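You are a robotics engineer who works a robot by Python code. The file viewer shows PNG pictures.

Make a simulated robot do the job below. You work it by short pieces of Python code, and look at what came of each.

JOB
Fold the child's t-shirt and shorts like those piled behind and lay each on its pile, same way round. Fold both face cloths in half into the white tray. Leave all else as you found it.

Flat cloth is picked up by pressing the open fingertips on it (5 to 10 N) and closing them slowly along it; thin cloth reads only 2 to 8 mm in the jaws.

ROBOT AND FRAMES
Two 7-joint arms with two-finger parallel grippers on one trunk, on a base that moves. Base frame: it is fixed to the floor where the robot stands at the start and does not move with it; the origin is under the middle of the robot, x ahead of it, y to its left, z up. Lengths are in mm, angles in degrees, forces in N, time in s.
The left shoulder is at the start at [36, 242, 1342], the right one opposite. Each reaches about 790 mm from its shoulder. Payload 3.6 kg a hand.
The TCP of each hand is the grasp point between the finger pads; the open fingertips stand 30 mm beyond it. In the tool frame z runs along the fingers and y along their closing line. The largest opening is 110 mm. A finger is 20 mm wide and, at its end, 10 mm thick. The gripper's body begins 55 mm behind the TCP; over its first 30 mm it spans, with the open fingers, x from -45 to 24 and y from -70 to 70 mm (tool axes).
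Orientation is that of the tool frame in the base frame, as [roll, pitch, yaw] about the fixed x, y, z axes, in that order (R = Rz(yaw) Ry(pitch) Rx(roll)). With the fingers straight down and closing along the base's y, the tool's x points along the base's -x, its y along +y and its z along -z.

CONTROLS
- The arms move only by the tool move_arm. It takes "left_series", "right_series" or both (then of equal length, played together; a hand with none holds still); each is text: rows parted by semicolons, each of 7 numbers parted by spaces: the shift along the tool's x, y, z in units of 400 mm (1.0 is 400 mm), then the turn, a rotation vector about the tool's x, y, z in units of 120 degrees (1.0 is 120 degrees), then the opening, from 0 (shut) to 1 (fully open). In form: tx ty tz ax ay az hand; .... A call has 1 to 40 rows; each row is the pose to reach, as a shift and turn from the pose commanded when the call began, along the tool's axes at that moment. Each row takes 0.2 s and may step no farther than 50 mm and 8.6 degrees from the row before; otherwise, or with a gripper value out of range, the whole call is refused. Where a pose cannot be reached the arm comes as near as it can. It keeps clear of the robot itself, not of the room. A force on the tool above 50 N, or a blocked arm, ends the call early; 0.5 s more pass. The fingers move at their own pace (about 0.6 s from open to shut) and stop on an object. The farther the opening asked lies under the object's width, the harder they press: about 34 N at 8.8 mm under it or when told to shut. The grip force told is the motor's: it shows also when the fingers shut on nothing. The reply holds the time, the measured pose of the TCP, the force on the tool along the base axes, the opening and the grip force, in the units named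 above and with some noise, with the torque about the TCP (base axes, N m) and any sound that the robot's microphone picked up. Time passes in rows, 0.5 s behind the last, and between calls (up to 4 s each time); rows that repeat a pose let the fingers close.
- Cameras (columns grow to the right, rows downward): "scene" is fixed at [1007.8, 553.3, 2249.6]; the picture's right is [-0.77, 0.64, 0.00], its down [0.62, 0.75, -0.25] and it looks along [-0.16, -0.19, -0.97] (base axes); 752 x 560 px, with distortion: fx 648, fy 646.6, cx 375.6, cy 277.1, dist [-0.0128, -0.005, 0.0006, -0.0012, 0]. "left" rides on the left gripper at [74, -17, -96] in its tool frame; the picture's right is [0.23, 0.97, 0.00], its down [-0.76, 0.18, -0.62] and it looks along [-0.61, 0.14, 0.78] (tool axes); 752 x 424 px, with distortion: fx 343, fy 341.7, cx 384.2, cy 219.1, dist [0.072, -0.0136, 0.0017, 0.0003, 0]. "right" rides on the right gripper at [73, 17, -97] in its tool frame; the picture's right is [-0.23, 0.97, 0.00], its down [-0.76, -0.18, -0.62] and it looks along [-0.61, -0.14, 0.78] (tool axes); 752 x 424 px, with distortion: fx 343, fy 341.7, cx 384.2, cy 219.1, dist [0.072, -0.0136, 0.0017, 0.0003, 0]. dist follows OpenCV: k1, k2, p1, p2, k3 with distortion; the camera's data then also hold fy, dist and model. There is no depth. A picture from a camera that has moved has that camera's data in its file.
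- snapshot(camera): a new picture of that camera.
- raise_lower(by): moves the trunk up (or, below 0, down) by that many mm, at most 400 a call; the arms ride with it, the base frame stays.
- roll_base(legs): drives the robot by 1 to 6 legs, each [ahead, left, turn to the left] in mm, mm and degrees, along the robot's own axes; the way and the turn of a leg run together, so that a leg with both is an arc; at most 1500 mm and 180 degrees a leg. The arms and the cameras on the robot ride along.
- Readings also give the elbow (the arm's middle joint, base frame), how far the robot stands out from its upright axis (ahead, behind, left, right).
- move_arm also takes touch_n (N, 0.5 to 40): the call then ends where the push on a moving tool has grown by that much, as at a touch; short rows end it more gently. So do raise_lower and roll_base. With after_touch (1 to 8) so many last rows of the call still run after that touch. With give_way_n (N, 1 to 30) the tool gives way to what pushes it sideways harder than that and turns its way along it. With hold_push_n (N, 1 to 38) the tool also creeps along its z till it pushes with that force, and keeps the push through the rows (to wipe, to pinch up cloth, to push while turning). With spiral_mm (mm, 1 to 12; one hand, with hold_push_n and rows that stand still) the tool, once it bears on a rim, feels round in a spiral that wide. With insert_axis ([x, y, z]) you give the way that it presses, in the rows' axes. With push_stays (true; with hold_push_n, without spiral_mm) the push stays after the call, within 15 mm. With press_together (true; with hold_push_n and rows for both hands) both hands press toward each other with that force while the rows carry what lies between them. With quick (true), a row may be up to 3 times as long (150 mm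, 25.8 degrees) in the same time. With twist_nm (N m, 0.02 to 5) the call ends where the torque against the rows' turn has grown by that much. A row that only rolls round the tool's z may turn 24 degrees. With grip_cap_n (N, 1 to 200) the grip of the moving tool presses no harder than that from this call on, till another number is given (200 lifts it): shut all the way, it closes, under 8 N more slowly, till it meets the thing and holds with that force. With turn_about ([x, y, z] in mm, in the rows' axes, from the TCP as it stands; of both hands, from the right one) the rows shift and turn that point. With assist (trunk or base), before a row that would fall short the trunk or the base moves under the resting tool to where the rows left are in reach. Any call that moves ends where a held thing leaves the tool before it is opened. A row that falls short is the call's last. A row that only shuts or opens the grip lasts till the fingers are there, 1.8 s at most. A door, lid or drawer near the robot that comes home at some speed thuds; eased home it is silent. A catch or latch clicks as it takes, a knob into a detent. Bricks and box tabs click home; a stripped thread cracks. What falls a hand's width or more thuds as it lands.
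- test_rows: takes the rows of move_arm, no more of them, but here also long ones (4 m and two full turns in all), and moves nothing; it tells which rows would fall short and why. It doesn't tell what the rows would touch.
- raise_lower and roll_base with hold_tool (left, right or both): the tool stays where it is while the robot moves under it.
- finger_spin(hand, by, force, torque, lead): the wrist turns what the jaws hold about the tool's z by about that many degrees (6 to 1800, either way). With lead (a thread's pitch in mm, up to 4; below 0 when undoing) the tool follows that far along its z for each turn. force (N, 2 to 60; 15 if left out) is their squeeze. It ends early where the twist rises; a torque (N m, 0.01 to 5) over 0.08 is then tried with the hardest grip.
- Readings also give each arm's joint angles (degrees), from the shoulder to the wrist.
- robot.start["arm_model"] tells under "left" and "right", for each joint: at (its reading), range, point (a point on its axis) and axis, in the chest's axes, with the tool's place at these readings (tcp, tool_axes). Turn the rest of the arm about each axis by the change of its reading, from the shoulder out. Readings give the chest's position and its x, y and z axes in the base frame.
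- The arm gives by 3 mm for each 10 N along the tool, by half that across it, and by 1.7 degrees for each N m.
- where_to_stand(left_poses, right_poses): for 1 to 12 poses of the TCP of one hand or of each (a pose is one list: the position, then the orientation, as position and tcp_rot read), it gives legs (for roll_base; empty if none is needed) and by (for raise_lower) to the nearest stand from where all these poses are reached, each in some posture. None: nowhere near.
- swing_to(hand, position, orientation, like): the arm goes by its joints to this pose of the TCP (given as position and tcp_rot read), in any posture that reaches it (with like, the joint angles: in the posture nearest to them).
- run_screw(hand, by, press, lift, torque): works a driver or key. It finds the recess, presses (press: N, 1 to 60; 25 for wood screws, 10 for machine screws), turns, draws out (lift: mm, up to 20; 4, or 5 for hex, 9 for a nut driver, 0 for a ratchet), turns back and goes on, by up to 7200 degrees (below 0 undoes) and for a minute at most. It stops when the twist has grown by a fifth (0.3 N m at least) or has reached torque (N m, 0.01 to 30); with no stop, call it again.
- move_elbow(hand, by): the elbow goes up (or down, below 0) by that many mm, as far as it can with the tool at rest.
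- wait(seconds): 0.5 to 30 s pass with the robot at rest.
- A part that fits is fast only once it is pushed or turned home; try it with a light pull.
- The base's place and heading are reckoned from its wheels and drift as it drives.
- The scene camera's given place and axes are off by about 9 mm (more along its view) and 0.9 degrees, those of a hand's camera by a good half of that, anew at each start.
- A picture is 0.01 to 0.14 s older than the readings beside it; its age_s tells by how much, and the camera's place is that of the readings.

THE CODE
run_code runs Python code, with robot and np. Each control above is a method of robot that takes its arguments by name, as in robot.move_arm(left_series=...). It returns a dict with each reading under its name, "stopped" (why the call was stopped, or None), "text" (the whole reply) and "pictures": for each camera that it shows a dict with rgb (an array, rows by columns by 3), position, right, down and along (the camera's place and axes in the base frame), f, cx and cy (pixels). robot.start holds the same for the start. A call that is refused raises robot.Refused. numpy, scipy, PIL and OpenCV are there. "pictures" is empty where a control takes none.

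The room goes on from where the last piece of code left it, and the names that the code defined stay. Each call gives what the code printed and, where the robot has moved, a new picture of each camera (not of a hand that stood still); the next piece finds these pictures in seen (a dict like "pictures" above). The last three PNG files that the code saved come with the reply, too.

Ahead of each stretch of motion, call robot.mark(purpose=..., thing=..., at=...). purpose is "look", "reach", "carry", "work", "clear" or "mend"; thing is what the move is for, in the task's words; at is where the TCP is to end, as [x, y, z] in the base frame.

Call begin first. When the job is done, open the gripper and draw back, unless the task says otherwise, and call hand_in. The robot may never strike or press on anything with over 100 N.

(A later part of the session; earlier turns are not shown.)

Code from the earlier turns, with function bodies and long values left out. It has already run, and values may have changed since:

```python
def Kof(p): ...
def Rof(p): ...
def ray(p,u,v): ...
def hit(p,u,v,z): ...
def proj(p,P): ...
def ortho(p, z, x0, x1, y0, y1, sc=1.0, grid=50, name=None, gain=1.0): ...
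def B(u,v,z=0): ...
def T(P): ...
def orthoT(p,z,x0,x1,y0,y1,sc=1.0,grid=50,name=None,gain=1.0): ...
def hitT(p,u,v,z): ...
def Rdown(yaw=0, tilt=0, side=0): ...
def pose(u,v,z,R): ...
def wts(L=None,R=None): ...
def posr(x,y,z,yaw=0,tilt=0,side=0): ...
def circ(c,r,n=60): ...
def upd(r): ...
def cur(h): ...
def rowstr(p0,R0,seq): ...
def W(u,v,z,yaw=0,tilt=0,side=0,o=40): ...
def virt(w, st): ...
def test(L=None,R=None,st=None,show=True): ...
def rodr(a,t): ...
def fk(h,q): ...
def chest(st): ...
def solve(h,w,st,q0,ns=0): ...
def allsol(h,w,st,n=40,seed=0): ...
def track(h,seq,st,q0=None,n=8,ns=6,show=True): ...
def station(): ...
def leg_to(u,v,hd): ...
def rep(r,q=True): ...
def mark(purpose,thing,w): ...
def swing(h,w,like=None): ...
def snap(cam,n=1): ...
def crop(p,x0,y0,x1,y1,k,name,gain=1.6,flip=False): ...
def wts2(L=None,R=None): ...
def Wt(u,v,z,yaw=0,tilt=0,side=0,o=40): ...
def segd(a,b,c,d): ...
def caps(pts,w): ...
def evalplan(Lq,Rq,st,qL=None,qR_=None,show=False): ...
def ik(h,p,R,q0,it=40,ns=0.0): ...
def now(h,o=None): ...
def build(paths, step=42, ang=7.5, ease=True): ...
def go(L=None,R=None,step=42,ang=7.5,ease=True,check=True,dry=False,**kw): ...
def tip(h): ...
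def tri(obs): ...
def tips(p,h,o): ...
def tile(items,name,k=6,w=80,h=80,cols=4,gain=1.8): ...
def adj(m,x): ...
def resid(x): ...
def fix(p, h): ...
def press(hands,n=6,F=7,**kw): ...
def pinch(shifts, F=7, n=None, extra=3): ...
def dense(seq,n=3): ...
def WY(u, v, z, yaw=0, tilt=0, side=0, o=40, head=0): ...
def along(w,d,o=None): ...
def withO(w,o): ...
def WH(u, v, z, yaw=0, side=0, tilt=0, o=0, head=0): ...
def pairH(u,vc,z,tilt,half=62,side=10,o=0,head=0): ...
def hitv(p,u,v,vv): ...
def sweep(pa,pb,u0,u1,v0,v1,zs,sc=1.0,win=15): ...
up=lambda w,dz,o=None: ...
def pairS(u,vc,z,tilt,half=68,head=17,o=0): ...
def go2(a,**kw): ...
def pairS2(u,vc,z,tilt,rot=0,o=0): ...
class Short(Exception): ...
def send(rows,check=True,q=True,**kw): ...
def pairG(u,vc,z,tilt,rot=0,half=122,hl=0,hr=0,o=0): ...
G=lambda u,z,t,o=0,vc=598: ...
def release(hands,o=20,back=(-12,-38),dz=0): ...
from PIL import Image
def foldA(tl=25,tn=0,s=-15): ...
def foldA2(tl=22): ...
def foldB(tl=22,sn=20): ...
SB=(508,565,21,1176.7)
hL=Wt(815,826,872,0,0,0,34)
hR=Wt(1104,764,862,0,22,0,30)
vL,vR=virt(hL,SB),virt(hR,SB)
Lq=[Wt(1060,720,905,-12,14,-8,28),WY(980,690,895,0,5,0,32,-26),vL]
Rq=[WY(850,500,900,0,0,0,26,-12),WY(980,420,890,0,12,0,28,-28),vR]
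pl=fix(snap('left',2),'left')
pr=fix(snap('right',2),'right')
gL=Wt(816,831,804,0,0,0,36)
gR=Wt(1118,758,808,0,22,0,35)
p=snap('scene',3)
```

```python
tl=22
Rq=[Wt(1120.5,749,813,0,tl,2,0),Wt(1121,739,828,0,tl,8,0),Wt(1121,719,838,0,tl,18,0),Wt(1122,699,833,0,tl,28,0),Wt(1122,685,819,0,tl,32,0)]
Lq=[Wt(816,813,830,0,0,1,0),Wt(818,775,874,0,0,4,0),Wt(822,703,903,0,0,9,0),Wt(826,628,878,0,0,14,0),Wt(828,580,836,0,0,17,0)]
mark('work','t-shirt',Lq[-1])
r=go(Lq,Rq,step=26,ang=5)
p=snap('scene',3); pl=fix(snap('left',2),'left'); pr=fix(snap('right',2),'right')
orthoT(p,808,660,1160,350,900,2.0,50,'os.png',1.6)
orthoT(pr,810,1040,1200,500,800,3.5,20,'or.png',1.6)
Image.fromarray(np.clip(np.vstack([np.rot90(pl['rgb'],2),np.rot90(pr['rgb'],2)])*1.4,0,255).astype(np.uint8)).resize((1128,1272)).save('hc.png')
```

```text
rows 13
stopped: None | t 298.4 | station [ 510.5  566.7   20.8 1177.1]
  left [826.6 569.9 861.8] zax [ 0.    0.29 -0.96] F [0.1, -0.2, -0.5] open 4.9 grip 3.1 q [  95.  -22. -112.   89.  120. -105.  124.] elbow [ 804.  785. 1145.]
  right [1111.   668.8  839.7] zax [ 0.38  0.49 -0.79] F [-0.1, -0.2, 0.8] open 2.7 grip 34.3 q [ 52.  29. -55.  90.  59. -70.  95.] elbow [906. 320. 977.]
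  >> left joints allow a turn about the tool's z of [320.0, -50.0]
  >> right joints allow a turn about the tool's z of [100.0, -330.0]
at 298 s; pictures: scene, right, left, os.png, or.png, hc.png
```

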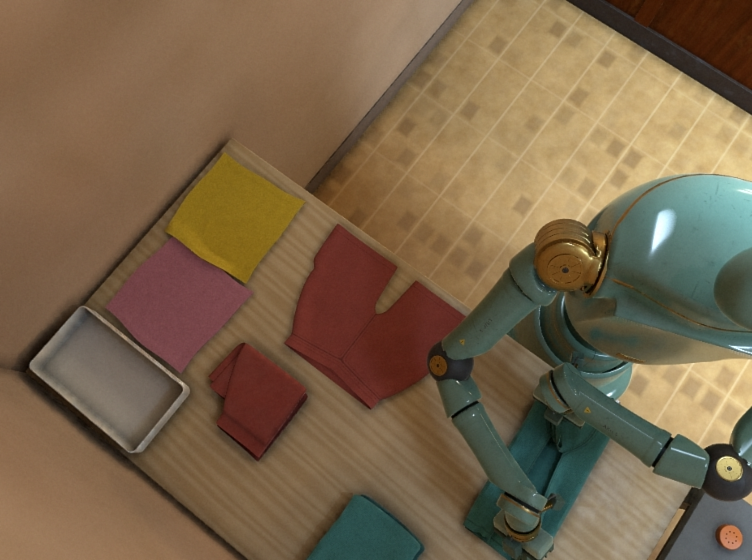

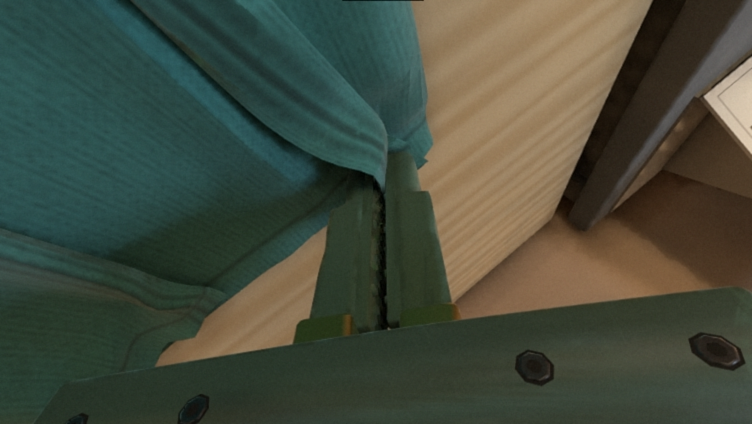

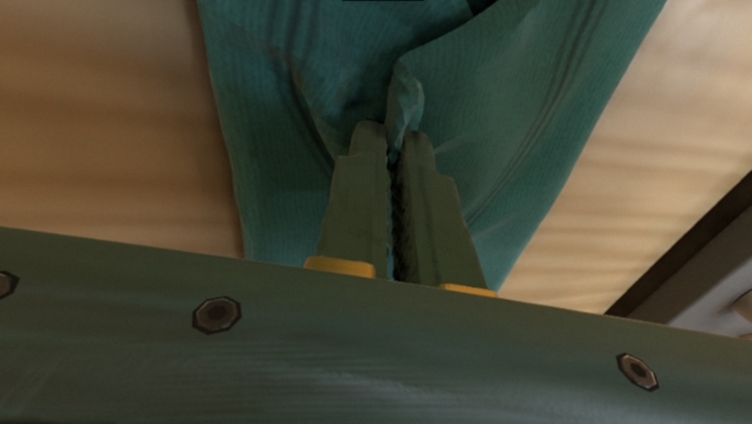

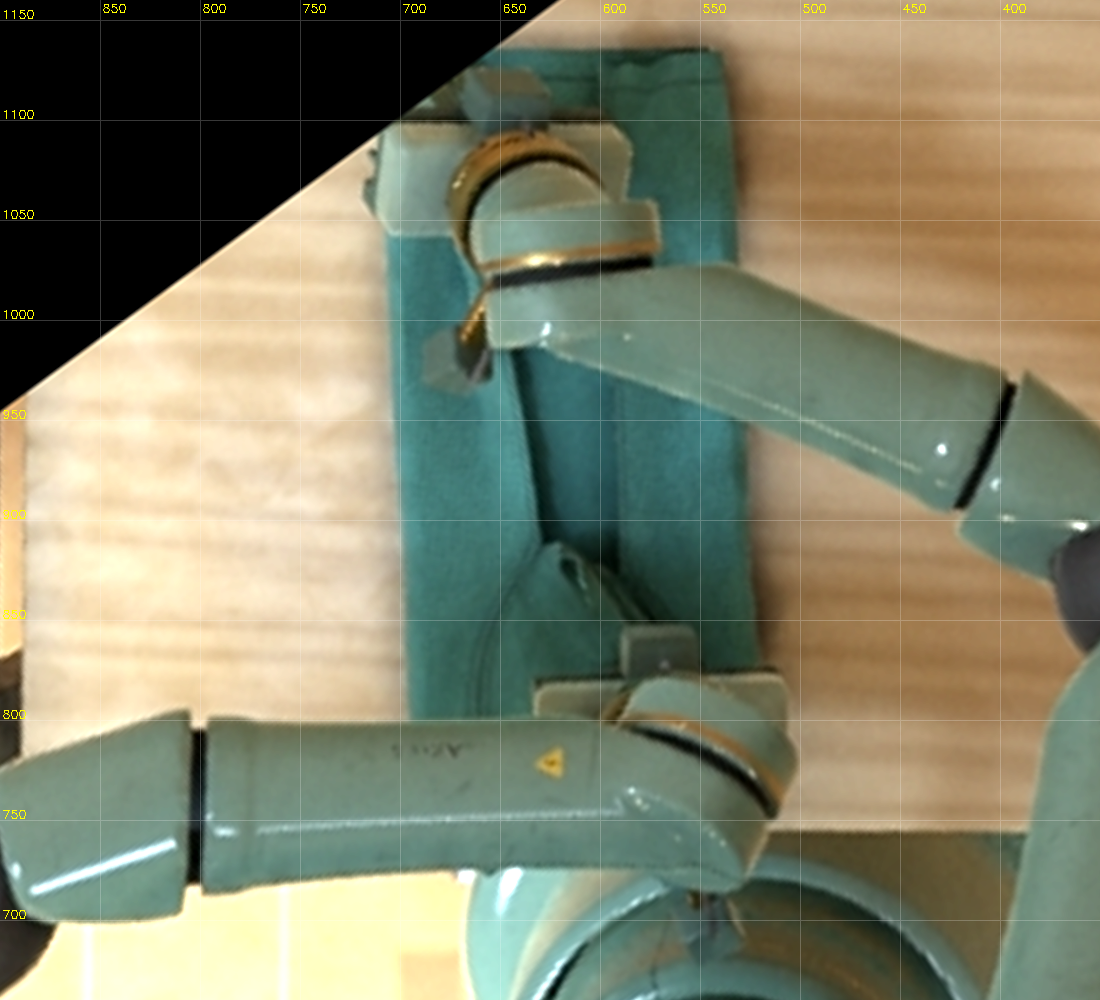

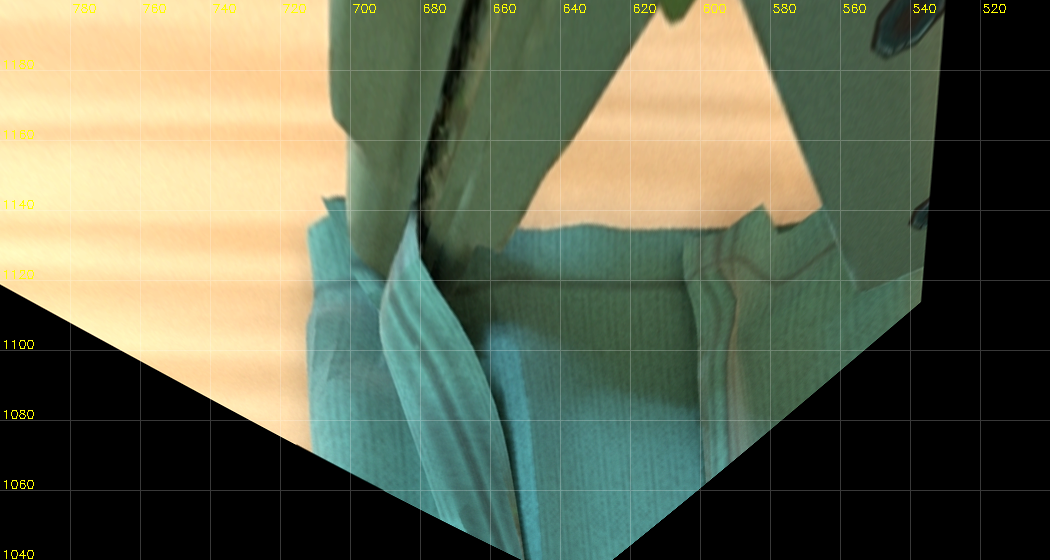

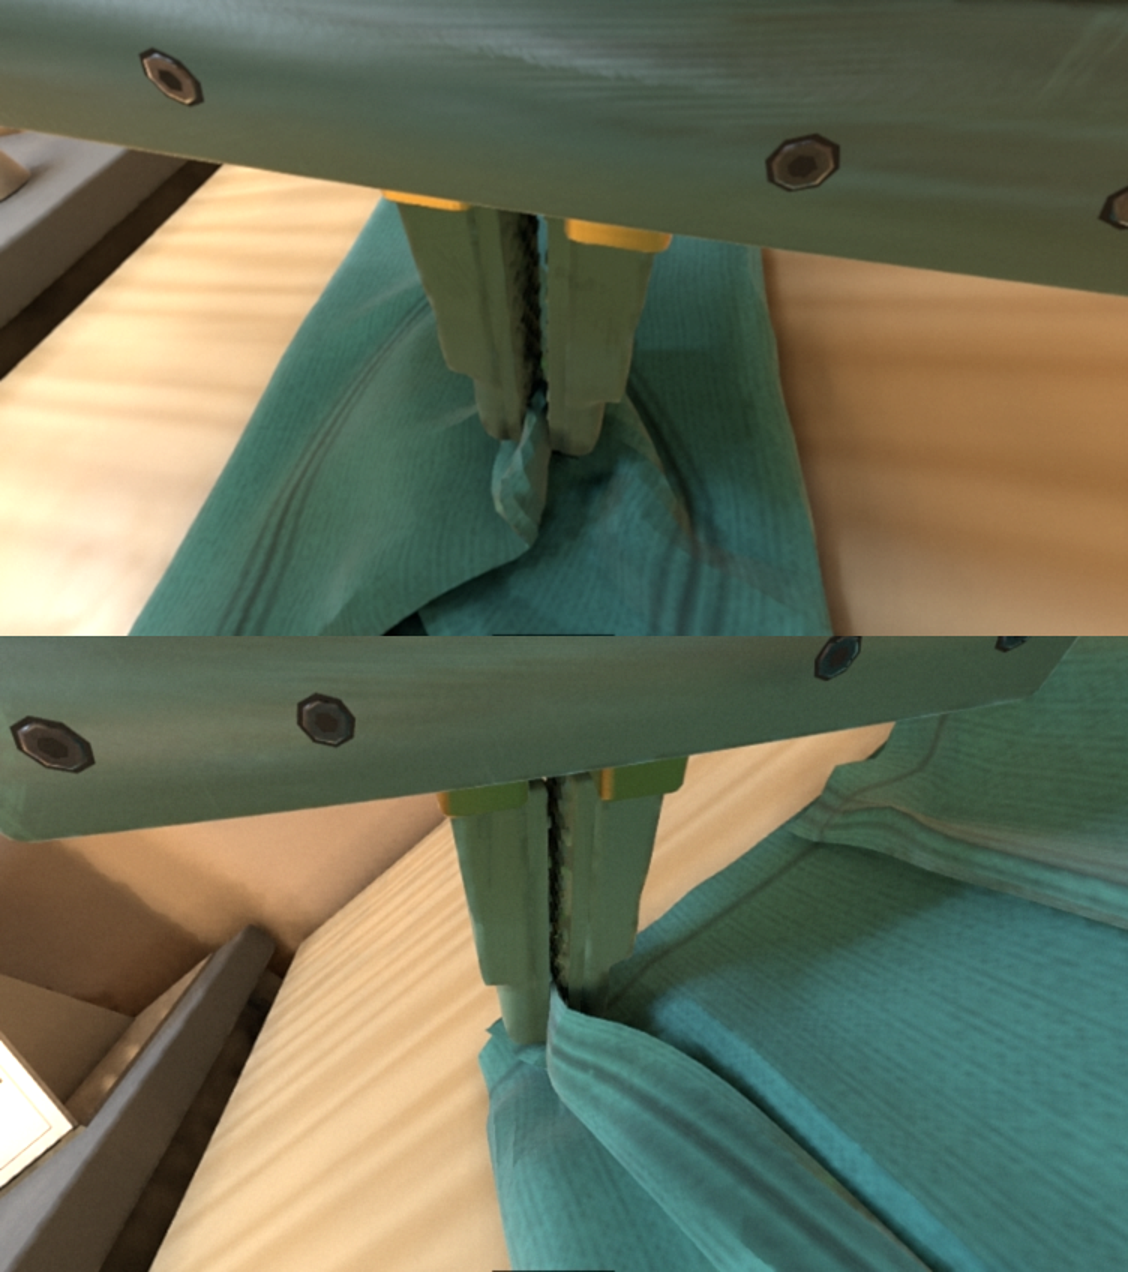

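```python
tl=22
rows={'right':[Wt(1122,683,816,0,tl,32,0),Wt(1122,678,817,0,tl,32,12),Wt(1122,668,818,0,tl,32,19),Wt(1122,652,820,0,tl,30,19),Wt(1122,634,826,0,tl,27,20),Wt(1121,615,852,0,19,22,22),Wt(1118,590,884,6,14,16,24)],
      'left':[Wt(828,578,827,0,0,17,0),Wt(828,574,824,0,0,15,12),Wt(828,566,824,0,0,12,20),Wt(828,553,824,0,0,8,20),Wt(828,542,834,0,0,4,20),Wt(832,552,868,0,-2,2,22),Wt(842,590,890,-5,-4,0,24)]}
mark('clear','t-shirt',rows['left'][-1])
r=send(rows)
p=snap('scene',3); pl=fix(snap('left',2),'left'); pr=fix(snap('right',2),'right')
orthoT(p,808,660,1160,350,900,2.0,50,'os.png',1.6)
orthoT(pr,810,1040,1200,500,800,3.5,20,'or.png',1.6)
Image.fromarray(np.clip(np.vstack([np.rot90(pl['rgb'],2),np.rot90(pr['rgb'],2)])*1.4,0,255).astype(np.uint8)).resize((1128,1272)).save('hc.png')
```

```text
Traceback (most recent call last):
  File "code105", line 5, in <module>
    r=send(rows)
  File "code66", line 8, in send
    r=robot.move_arm(**a,**kw)
Refused: row 7 steps farther than a row can; nothing moved
at 298 s; pictures: scene
```

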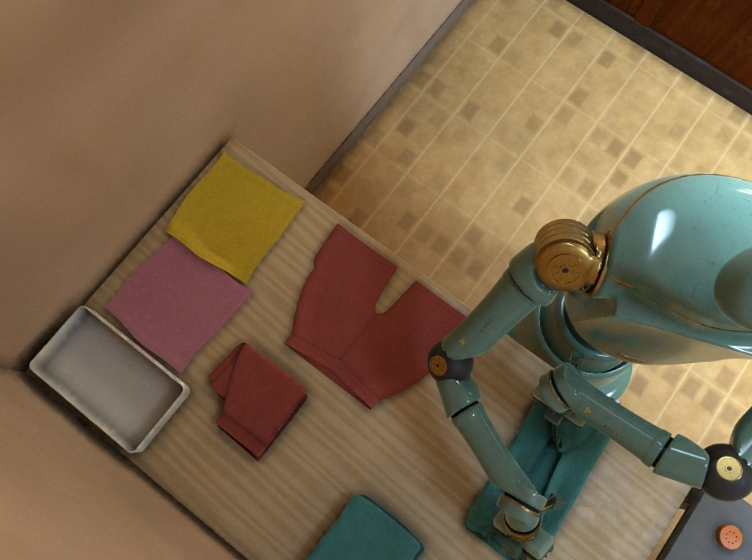

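```python
rows['right'][-1]=Wt(1118,592,882,2,16,18,24)
r=send(rows)
p=snap('scene',3); pl=fix(snap('left',2),'left'); pr=fix(snap('right',2),'right')
orthoT(p,808,660,1160,350,900,2.0,50,'os.png',1.6)
orthoT(pr,810,1040,1200,500,800,3.5,20,'or.png',1.6)
Image.fromarray(np.clip(np.vstack([np.rot90(pl['rgb'],2),np.rot90(pr['rgb'],2)])*1.4,0,255).astype(np.uint8)).resize((1128,1272)).save('hc.png')
```

```text
stopped: None | t 300.6 | station [ 510.5  566.6   20.8 1176.7]
  left [844.6 590.4 920.2] zax [-0.07  0.   -1.  ] F [-0.2, -0.2, -0.5] open 22.9 grip 0.0 q [  94.   -6.  -98.   99.  120. -102.  110.] elbow [ 802.  872. 1144.]
  right [1110.4  583.3  909.4] zax [ 0.27  0.3  -0.91] F [-0.5, -0.2, 0.4] open 25.0 grip 0.1 q [ 63.  41. -56. 100.  85. -95.  98.] elbow [ 932.  270. 1037.]
  >> left joints allow a turn about the tool's z of [310.0, -100.0]
  >> right joints allow a turn about the tool's z of [70.0, -270.0]
at 301 s; pictures: scene, right, left, os.png, or.png, hc.png
```

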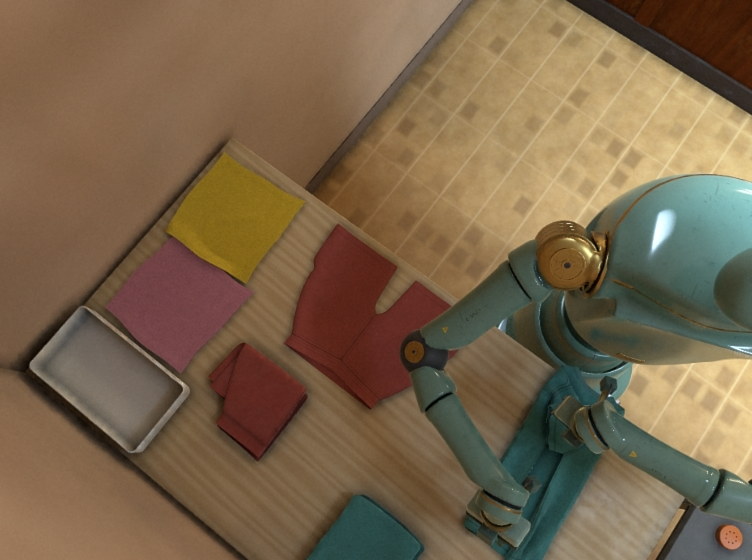

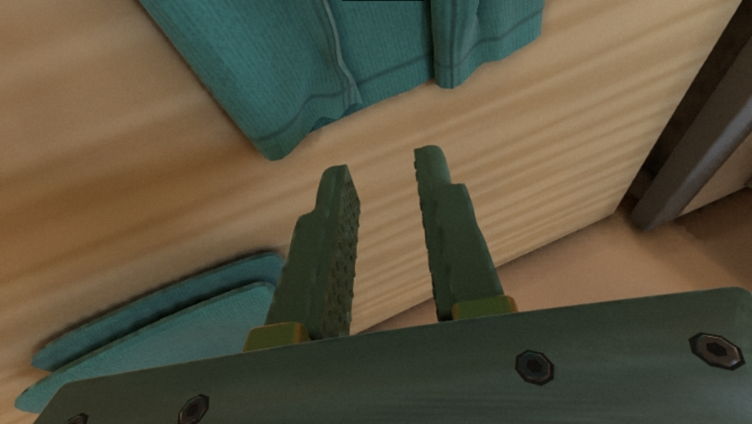

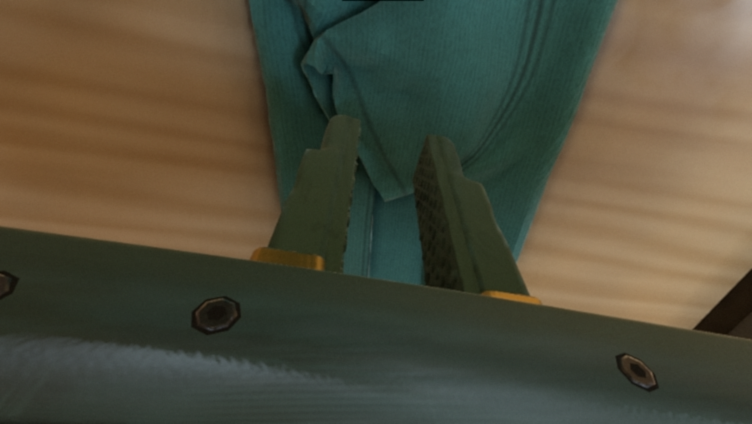

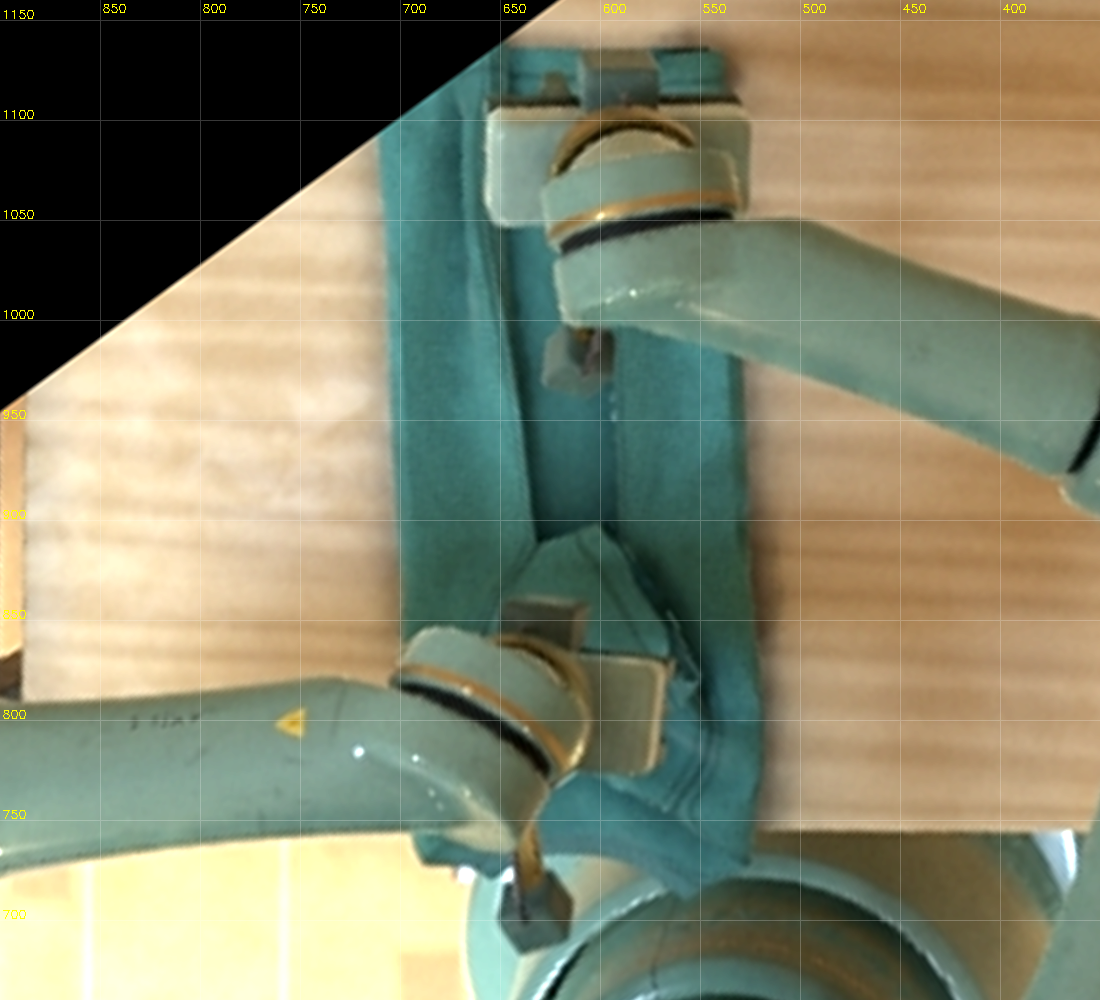

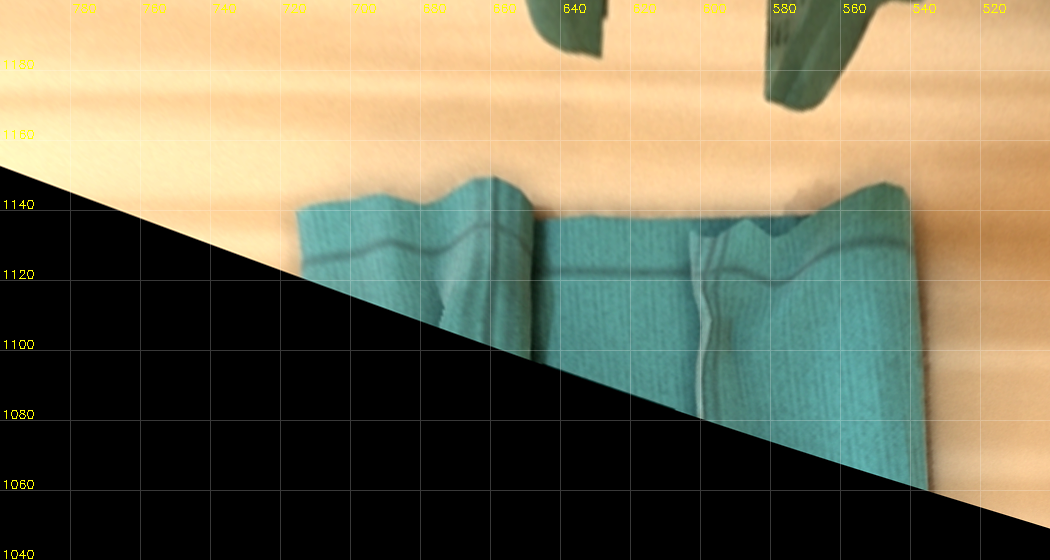

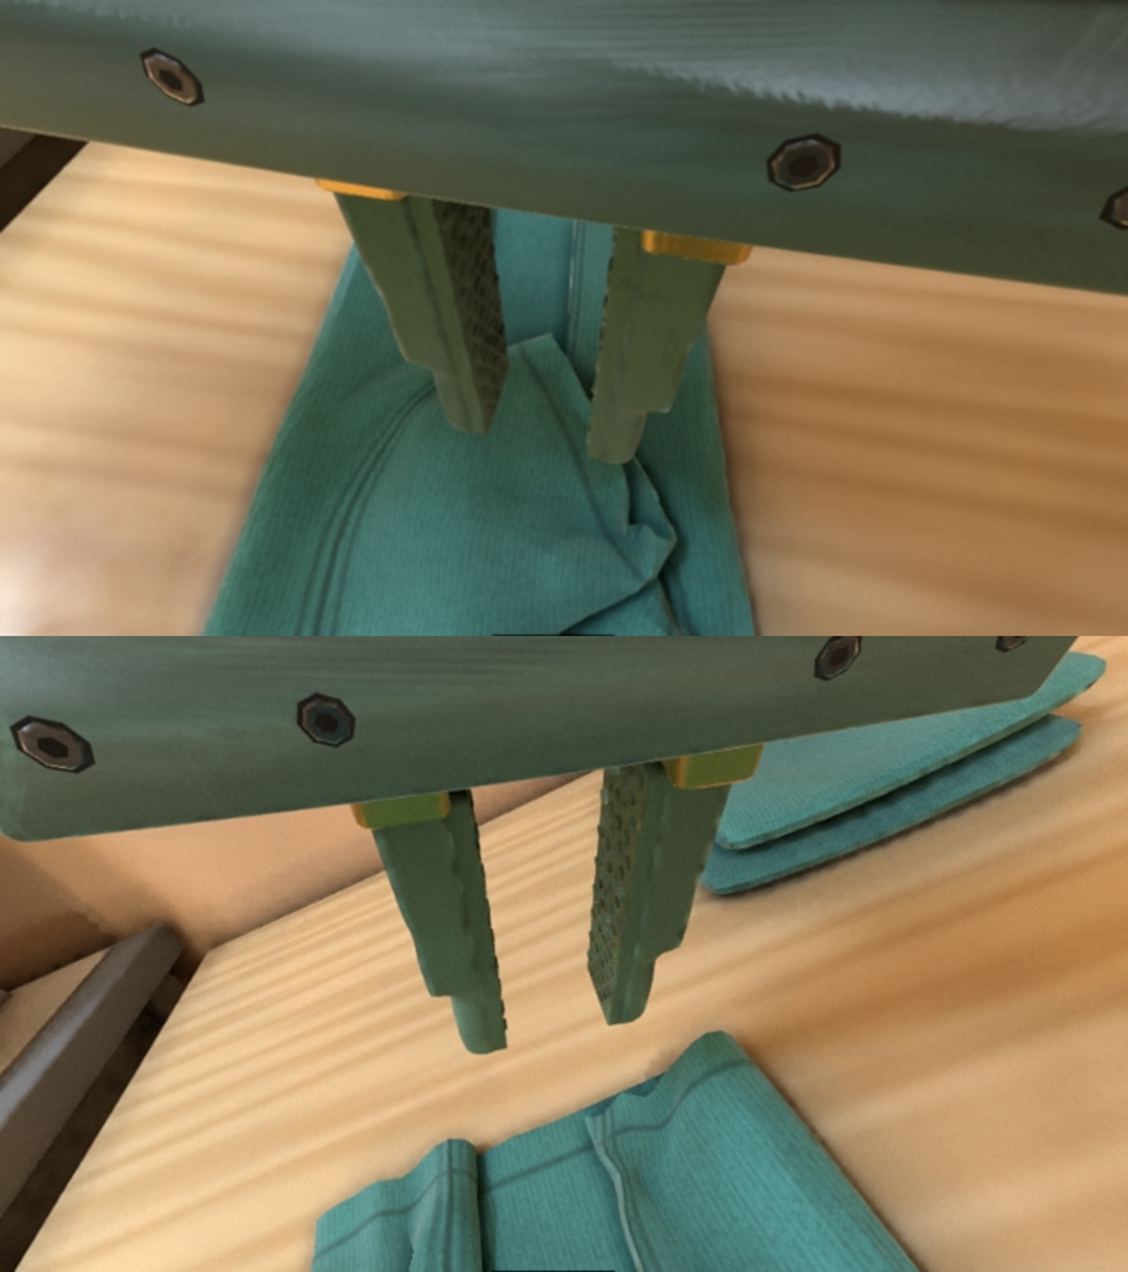

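```python
def vc(u): return 628+(u-1139)*0.0524
PH=lambda u,z,t,o=0,half=66,side=10: pairH(u,vc(u),z,t,half,side,o,3)
def tp(seq,st):
    Lq=[a for a,b in seq]; Rq=[b for a,b in seq]
    print(st,evalplan(Lq,Rq,st)); test(Lq,Rq,st)
for u0 in (560,575):
  for cz in (1176.7,1130):
    tp([PH(1080,880,0,32),PH(1127,840,0,32),PH(1127,803,0,32),PH(1090,870,8),PH(1030,940,20)],(u0,vc(u0),3,cz))
for u0 in (360,330):
    tp([PH(830,940,20),PH(780,880,35),PH(738,825,50),PH(735,805,55,60),PH(750,805,55),PH(760,900,50),PH(850,1080,40)],(u0,vc(u0),3,1176.7))
```

```text
(560, 597.6604, 3, 1176.7) (0, 84, 213, 30)
every row is in reach
(560, 597.6604, 3, 1130) (0, 84, 213, 32)
every row is in reach
(575, 598.4464, 3, 1176.7) (0, 84, 198, 29)
every row is in reach
(575, 598.4464, 3, 1130) (0, 84, 198, 29)
every row is in reach
(360, 587.1804, 3, 1176.7) (0, 84, 29, 8)
every row is in reach
(330, 585.6084, 3, 1176.7) (0, 84, 56, 12)
every row is in reach
at 301 s; pictures: scene
```

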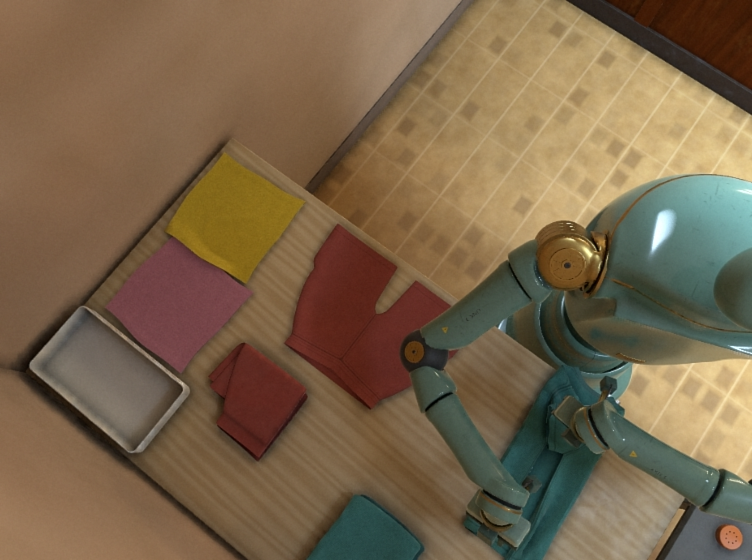

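```python
SC=(548,vc(548),3,1176.7)
tp([PH(1080,880,0,32),PH(1128,840,0,32),PH(1128,803,0,32),PH(1090,870,8),PH(1030,940,20)],SC)
hL,hR=PH(1122,872,0,32)
vL,vR=virt(hL,SC),virt(hR,SC)
print(T(vL[0]),T(vR[0]))
Lq=[WY(880,760,915,-35,0,-4,28),vL]
Rq=[WY(1075,610,900,55,6,12,28),vR]
print(evalplan(dense([now('left')]+Lq),dense([now('right')]+Rq),station()))
test(Lq,Rq)
```

```text
(548, 597.0316, 3, 1176.7) (0, 84, 211, 27)
every row is in reach
[1022.49360535  837.24123701  901.54423259] [1073.067545    704.10440122  901.54423259]
(0, 84, 94, 18)
every row is in reach
at 301 s; pictures: scene
```

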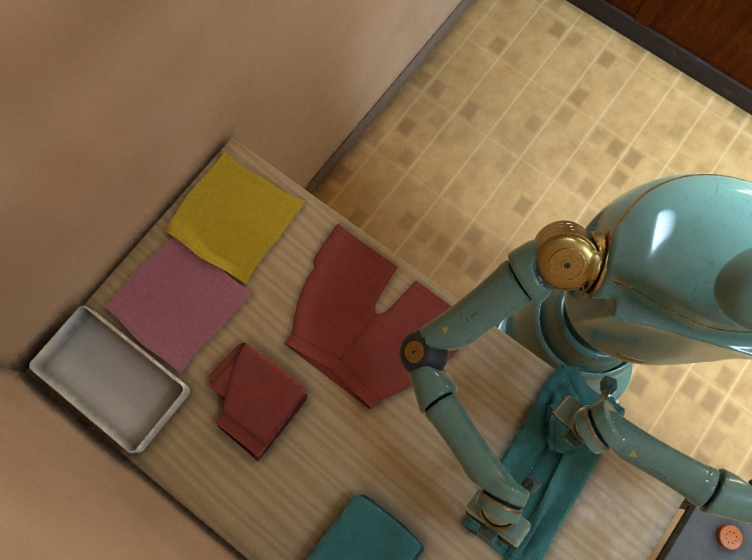

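```python
mark('reach','t-shirt',hL)
r=rep(robot.roll_base(legs=[leg_to(*SC[:3])]))
hL,hR=PH(1122,862,0,32)
Lq=[WY(930,660,915,-45,0,-4,28),hL]
Rq=[WY(1125,490,890,45,4,14,28),hR]
print(evalplan(dense([now('left')]+Lq),dense([now('right')]+Rq),station()))
r=go(Lq,Rq)
p=snap('scene',3); pl=fix(snap('left',2),'left'); pr=fix(snap('right',2),'right')
orthoT(p,808,660,1160,350,900,2.0,50,'os.png',1.6)
orthoT(pr,806,1060,1180,500,760,3.5,20,'or.png',1.6); orthoT(pl,806,1060,1180,500,760,3.5,20,'ol.png',1.6)
Image.fromarray(np.vstack([np.array(Image.open('ol.png')),np.array(Image.open('or.png'))])).save('olr.png')
orthoT(p,808,660,1160,350,900,2.0,50,'os.png',1.6)
```

```text
stopped: None | t 302.0 | station [ 547.8  597.4    3.  1176.5]
  left [873.2 516.8 920.6] zax [-0.07  0.02 -1.  ] F [0.0, 0.2, -0.7] open 22.9 grip 0.0 q [  94.   -6.  -98.  100.  119. -101.  111.] elbow [ 919.  799. 1144.]
  right [1124.2  428.3  909.2] zax [ 0.35  0.2  -0.91] F [-0.1, 0.1, 0.0] open 25.0 grip 0.1 q [ 62.  41. -56. 100.  85. -95.  98.] elbow [ 859.  185. 1037.]
(0, 84, 94, 18)
rows 16
stopped: None | t 306.5 | station [ 547.7  597.3    3.1 1176.9]
  left [1118.   698.4  891.8] zax [ 0.01 -0.17 -0.98] F [-0.2, 0.1, -0.2] open 31.9 grip 0.0 q [  78.   16.  -72.   69.  106. -104.   -9.] elbow [ 895.  919. 1073.]
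  right [1126.   556.1  891.8] zax [-0.01  0.17 -0.98] F [-0.4, -0.1, 0.5] open 30.9 grip 0.1 q [  72.   14.  -61.   70.  101. -113.   -6.] elbow [ 921.  323. 1047.]
  >> left joints allow a turn about the tool's z of [160.0, -190.0]
  >> right joints allow a turn about the tool's z of [180.0, -160.0]
at 306 s; pictures: scene, right, left, ol.png, olr.png, os.png
```

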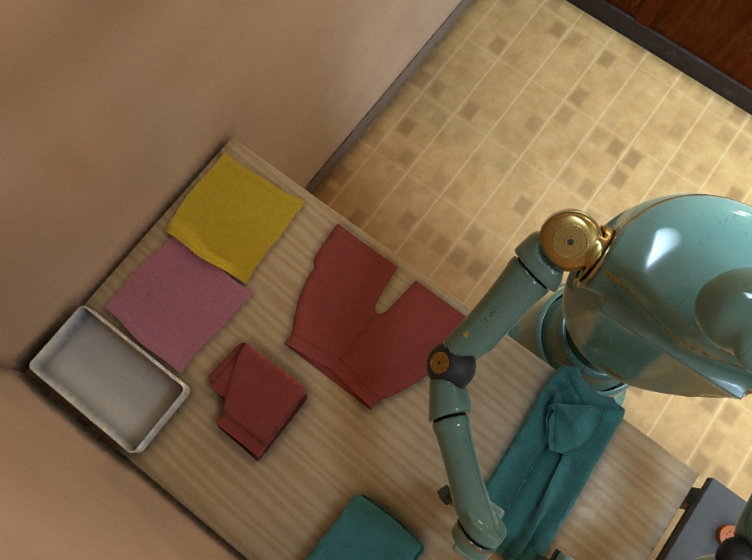

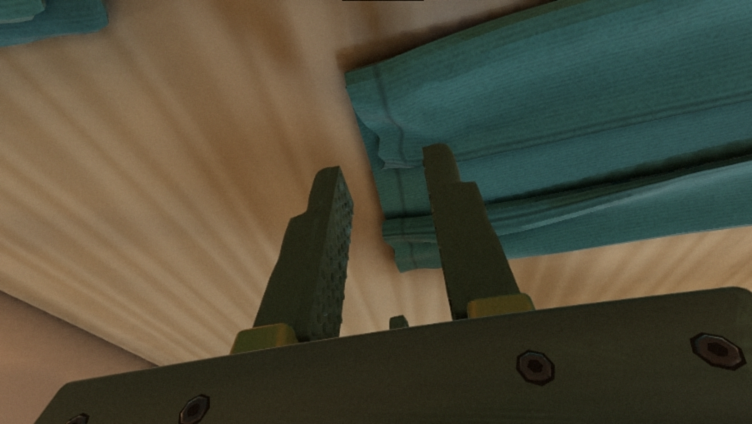

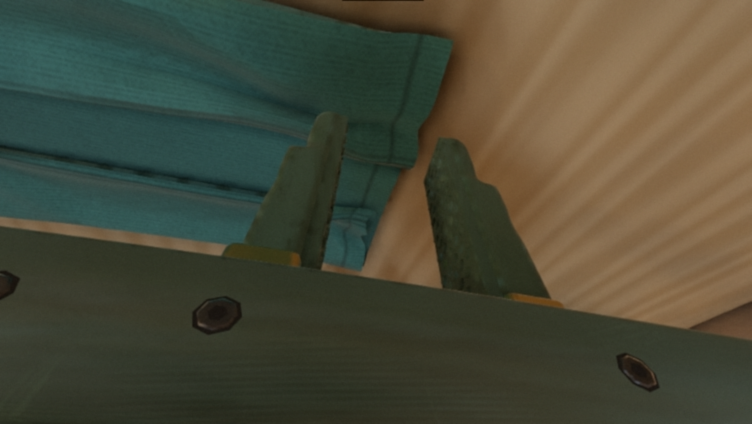

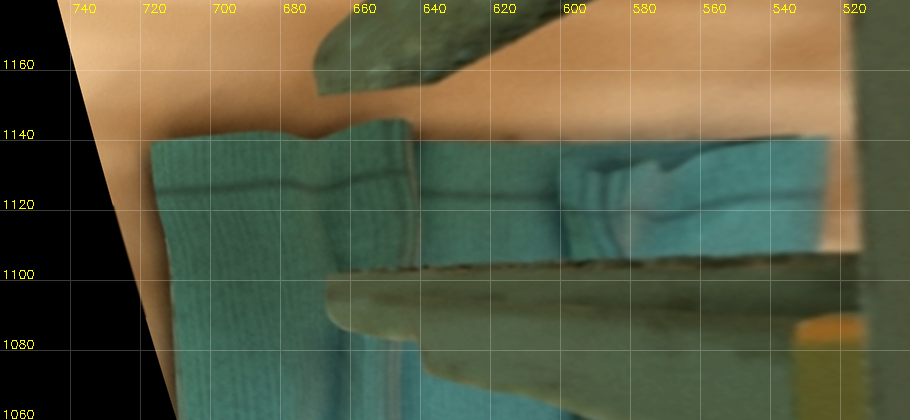

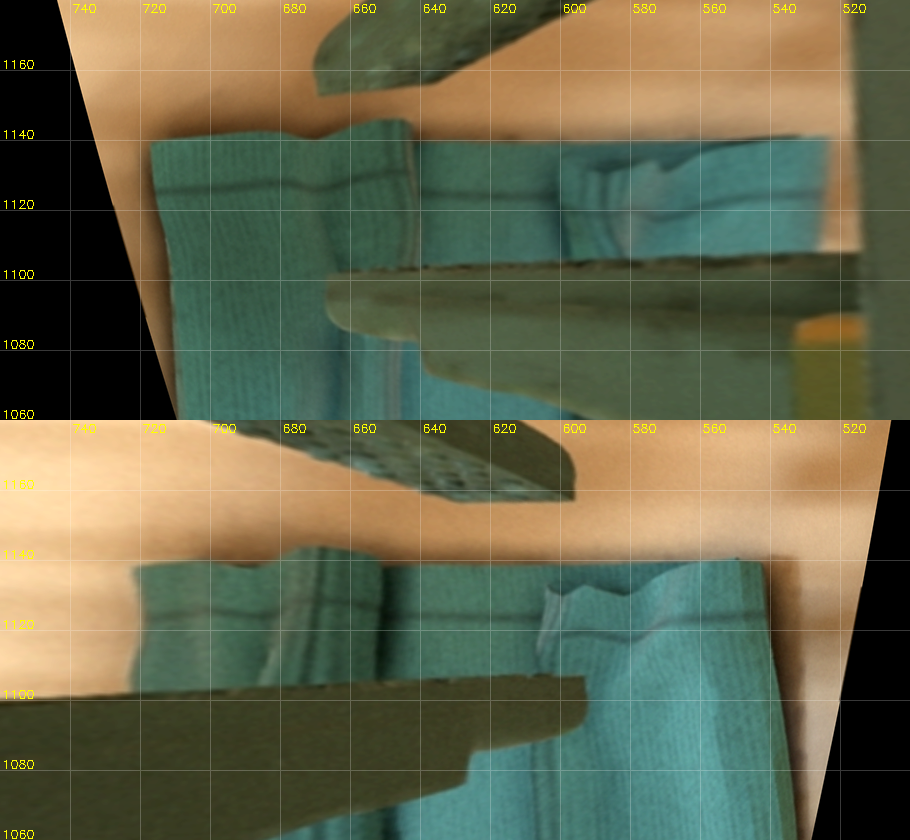

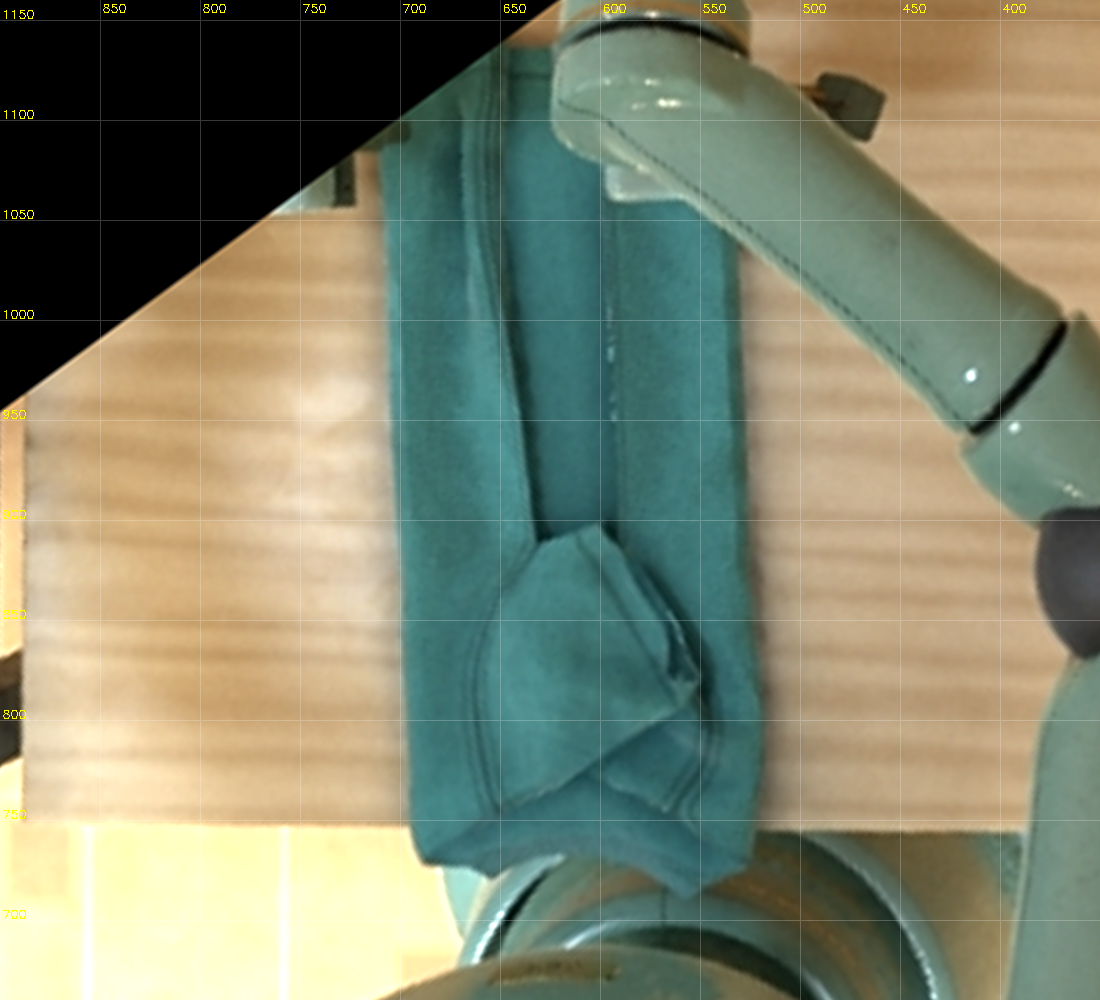

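```python
gL=WH(1128,695,808,-90,-10,0,33,2); gR=WH(1128,563,808,90,10,0,33,2)
mark('reach','t-shirt',gL)
r=go([up(gL,26),gL],[up(gR,26),gR],q=False)
r=press(['left','right'],n=4,F=7)
r=pinch({'left':(-7,0,0),'right':(-7,0,0)},F=7,n=7,extra=1)
print(tip('left'),tip('right'))
p=snap('scene',3)
orthoT(p,806,660,1160,350,900,2.0,50,'os.png',1.6)
```

```text
rows 2
stopped: None | t 307.3 | station [ 547.7  597.3    3.1 1176.9]
  left [1127.9  700.6  837.9] zax [ 0.   -0.18 -0.98] F [0.0, 0.1, 0.0] open 31.9 grip 0.3 
  right [1128.2  557.2  837.4] zax [-0.01  0.17 -0.99] F [-0.3, -0.5, 0.4] open 33.9 grip 0.1 
  >> left joints allow a turn about the tool's z of [150.0, -190.0]
  >> right joints allow a turn about the tool's z of [180.0, -150.0]
stopped: None | t 308.2 | station [ 547.7  597.3    3.1 1177.4]
  left [1127.4  700.3  835.8] zax [ 0.   -0.17 -0.98] F [0.8, 1.5, 6.2] open 31.7 grip 0.1 
  right [1128.2  558.1  834.5] zax [-0.01  0.17 -0.98] F [-0.2, -1.6, 7.9] open 34.1 grip 0.0 
  >> left joints allow a turn about the tool's z of [150.0, -190.0]
  >> right joints allow a turn about the tool's z of [180.0, -150.0]
stopped: None | t 310.0 | station [ 547.7  597.3    3.1 1177.3]
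  left [1121.6  699.3  835.7] zax [ 0.01 -0.18 -0.98] F [1.8, 0.6, 8.7] open 6.0 grip 3.4 
  right [1121.7  558.9  834.4] zax [-0.    0.18 -0.98] F [1.4, 0.9, 6.4] open 5.3 grip 9.1 
  >> left joints allow a turn about the tool's z of [150.0, -190.0]
  >> right joints allow a turn about the tool's z of [180.0, -160.0]
[1121.91552675  694.02185885  806.17431164] [1121.5668895   564.2624681   804.88349382]
at 310 s; pictures: scene, right, left, os.png
```

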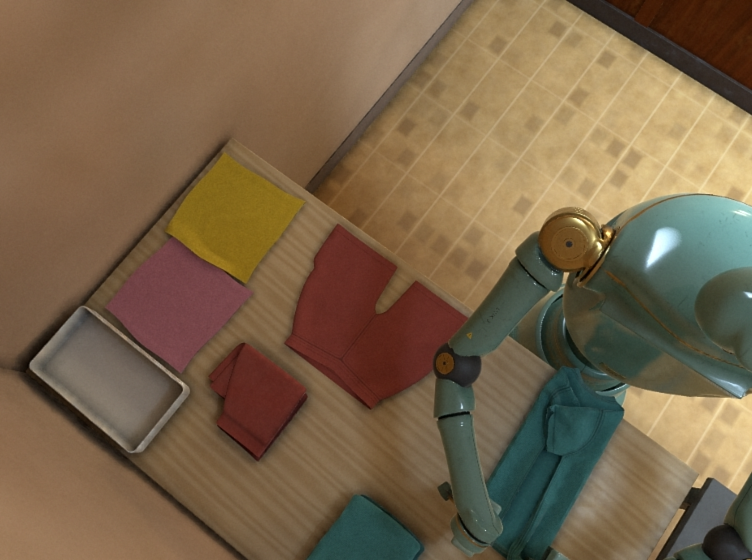

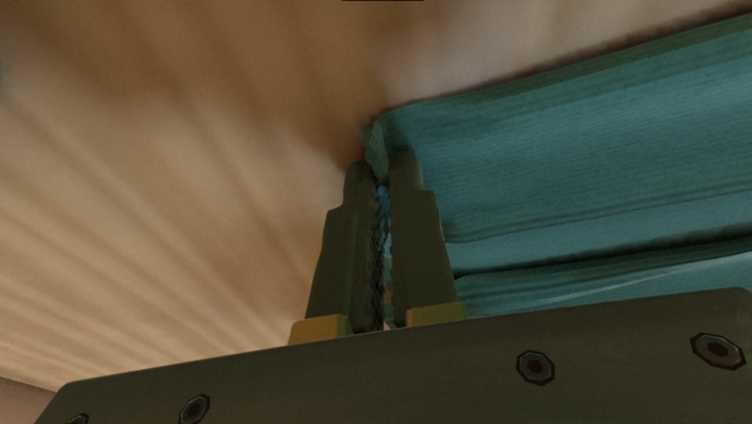

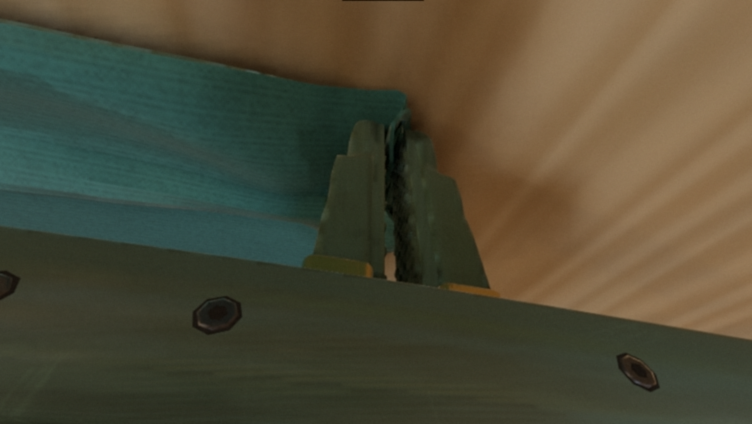

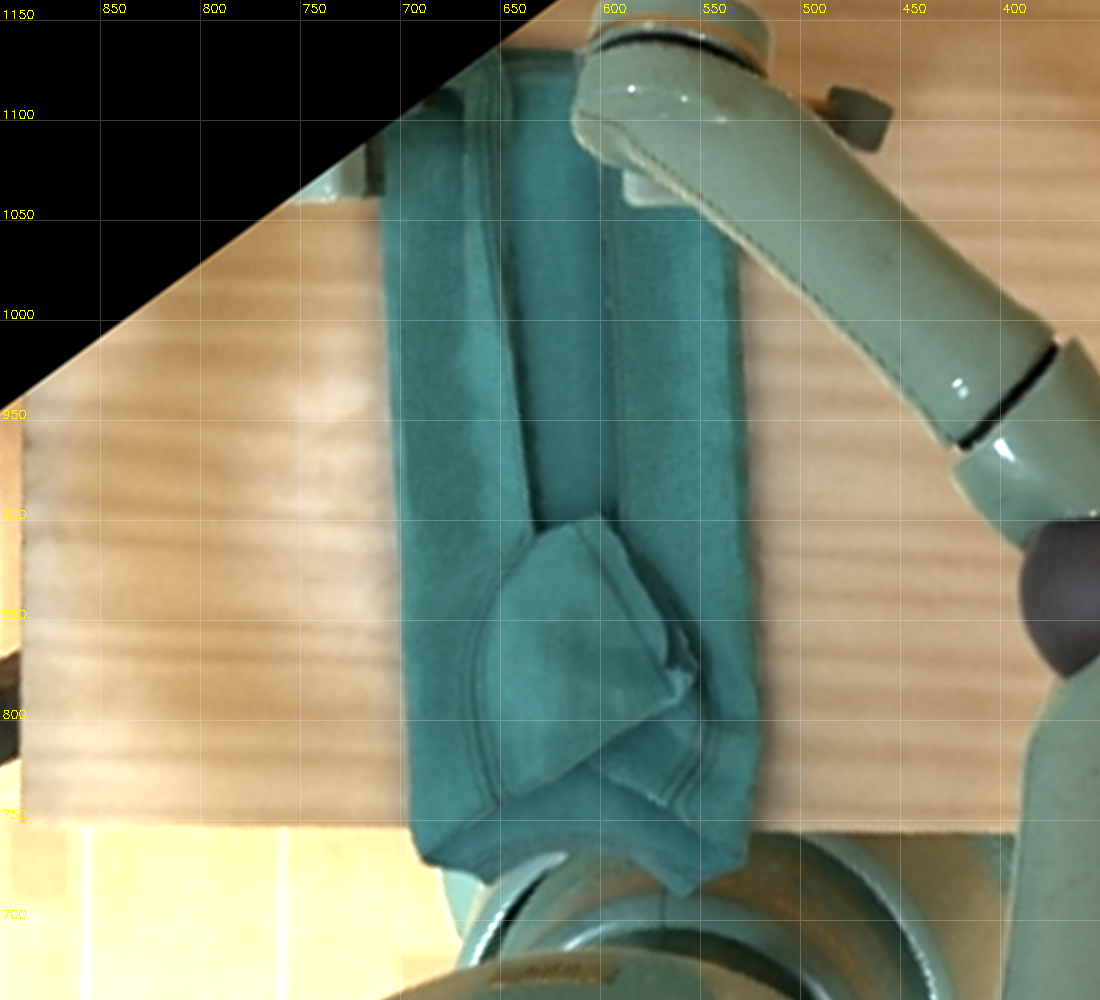

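```python
def PG(u,z,t,hd,o=0,half=65,dv=1): return pairH(u,vc(u)+dv,z,t,half,10,o,hd)
seq=[PG(1114,824,2,0.5,dv=2),PG(1086,876,9,1.5),PG(1032,944,20,3)]
mark('work','t-shirt',PG(756,828,50,3)[0])
r=go([a for a,b in seq],[b for a,b in seq],step=26,ang=5)
p=snap('scene',3); pl=fix(snap('left',2),'left'); pr=fix(snap('right',2),'right')
orthoT(p,808,660,1160,350,900,2.0,50,'os.png',1.6)
Image.fromarray(np.clip(np.vstack([pl['rgb'],pr['rgb']])*1.4,0,255).astype(np.uint8)).resize((1128,1272)).save('hc.png')
```

```text
rows 7
stopped: None | t 312.1 | station [ 547.7  597.3    3.1 1177.2]
  left [1018.4  692.5  968.3] zax [ 0.34 -0.15 -0.93] F [0.4, 0.0, -0.5] open 3.1 grip 33.8 q [  82.   31.  -76.  117.   95. -106.   23.] elbow [ 872.  995. 1097.]
  right [1025.2  553.2  967.7] zax [ 0.33  0.18 -0.93] F [-0.3, 0.5, -0.5] open 4.7 grip 7.3 q [  73.   29.  -66.  117.   95. -117.   25.] elbow [ 906.  248. 1059.]
  >> left joints allow a turn about the tool's z of [190.0, -150.0]
  >> right joints allow a turn about the tool's z of [140.0, -200.0]
at 312 s; pictures: scene, right, left, os.png, hc.png
```

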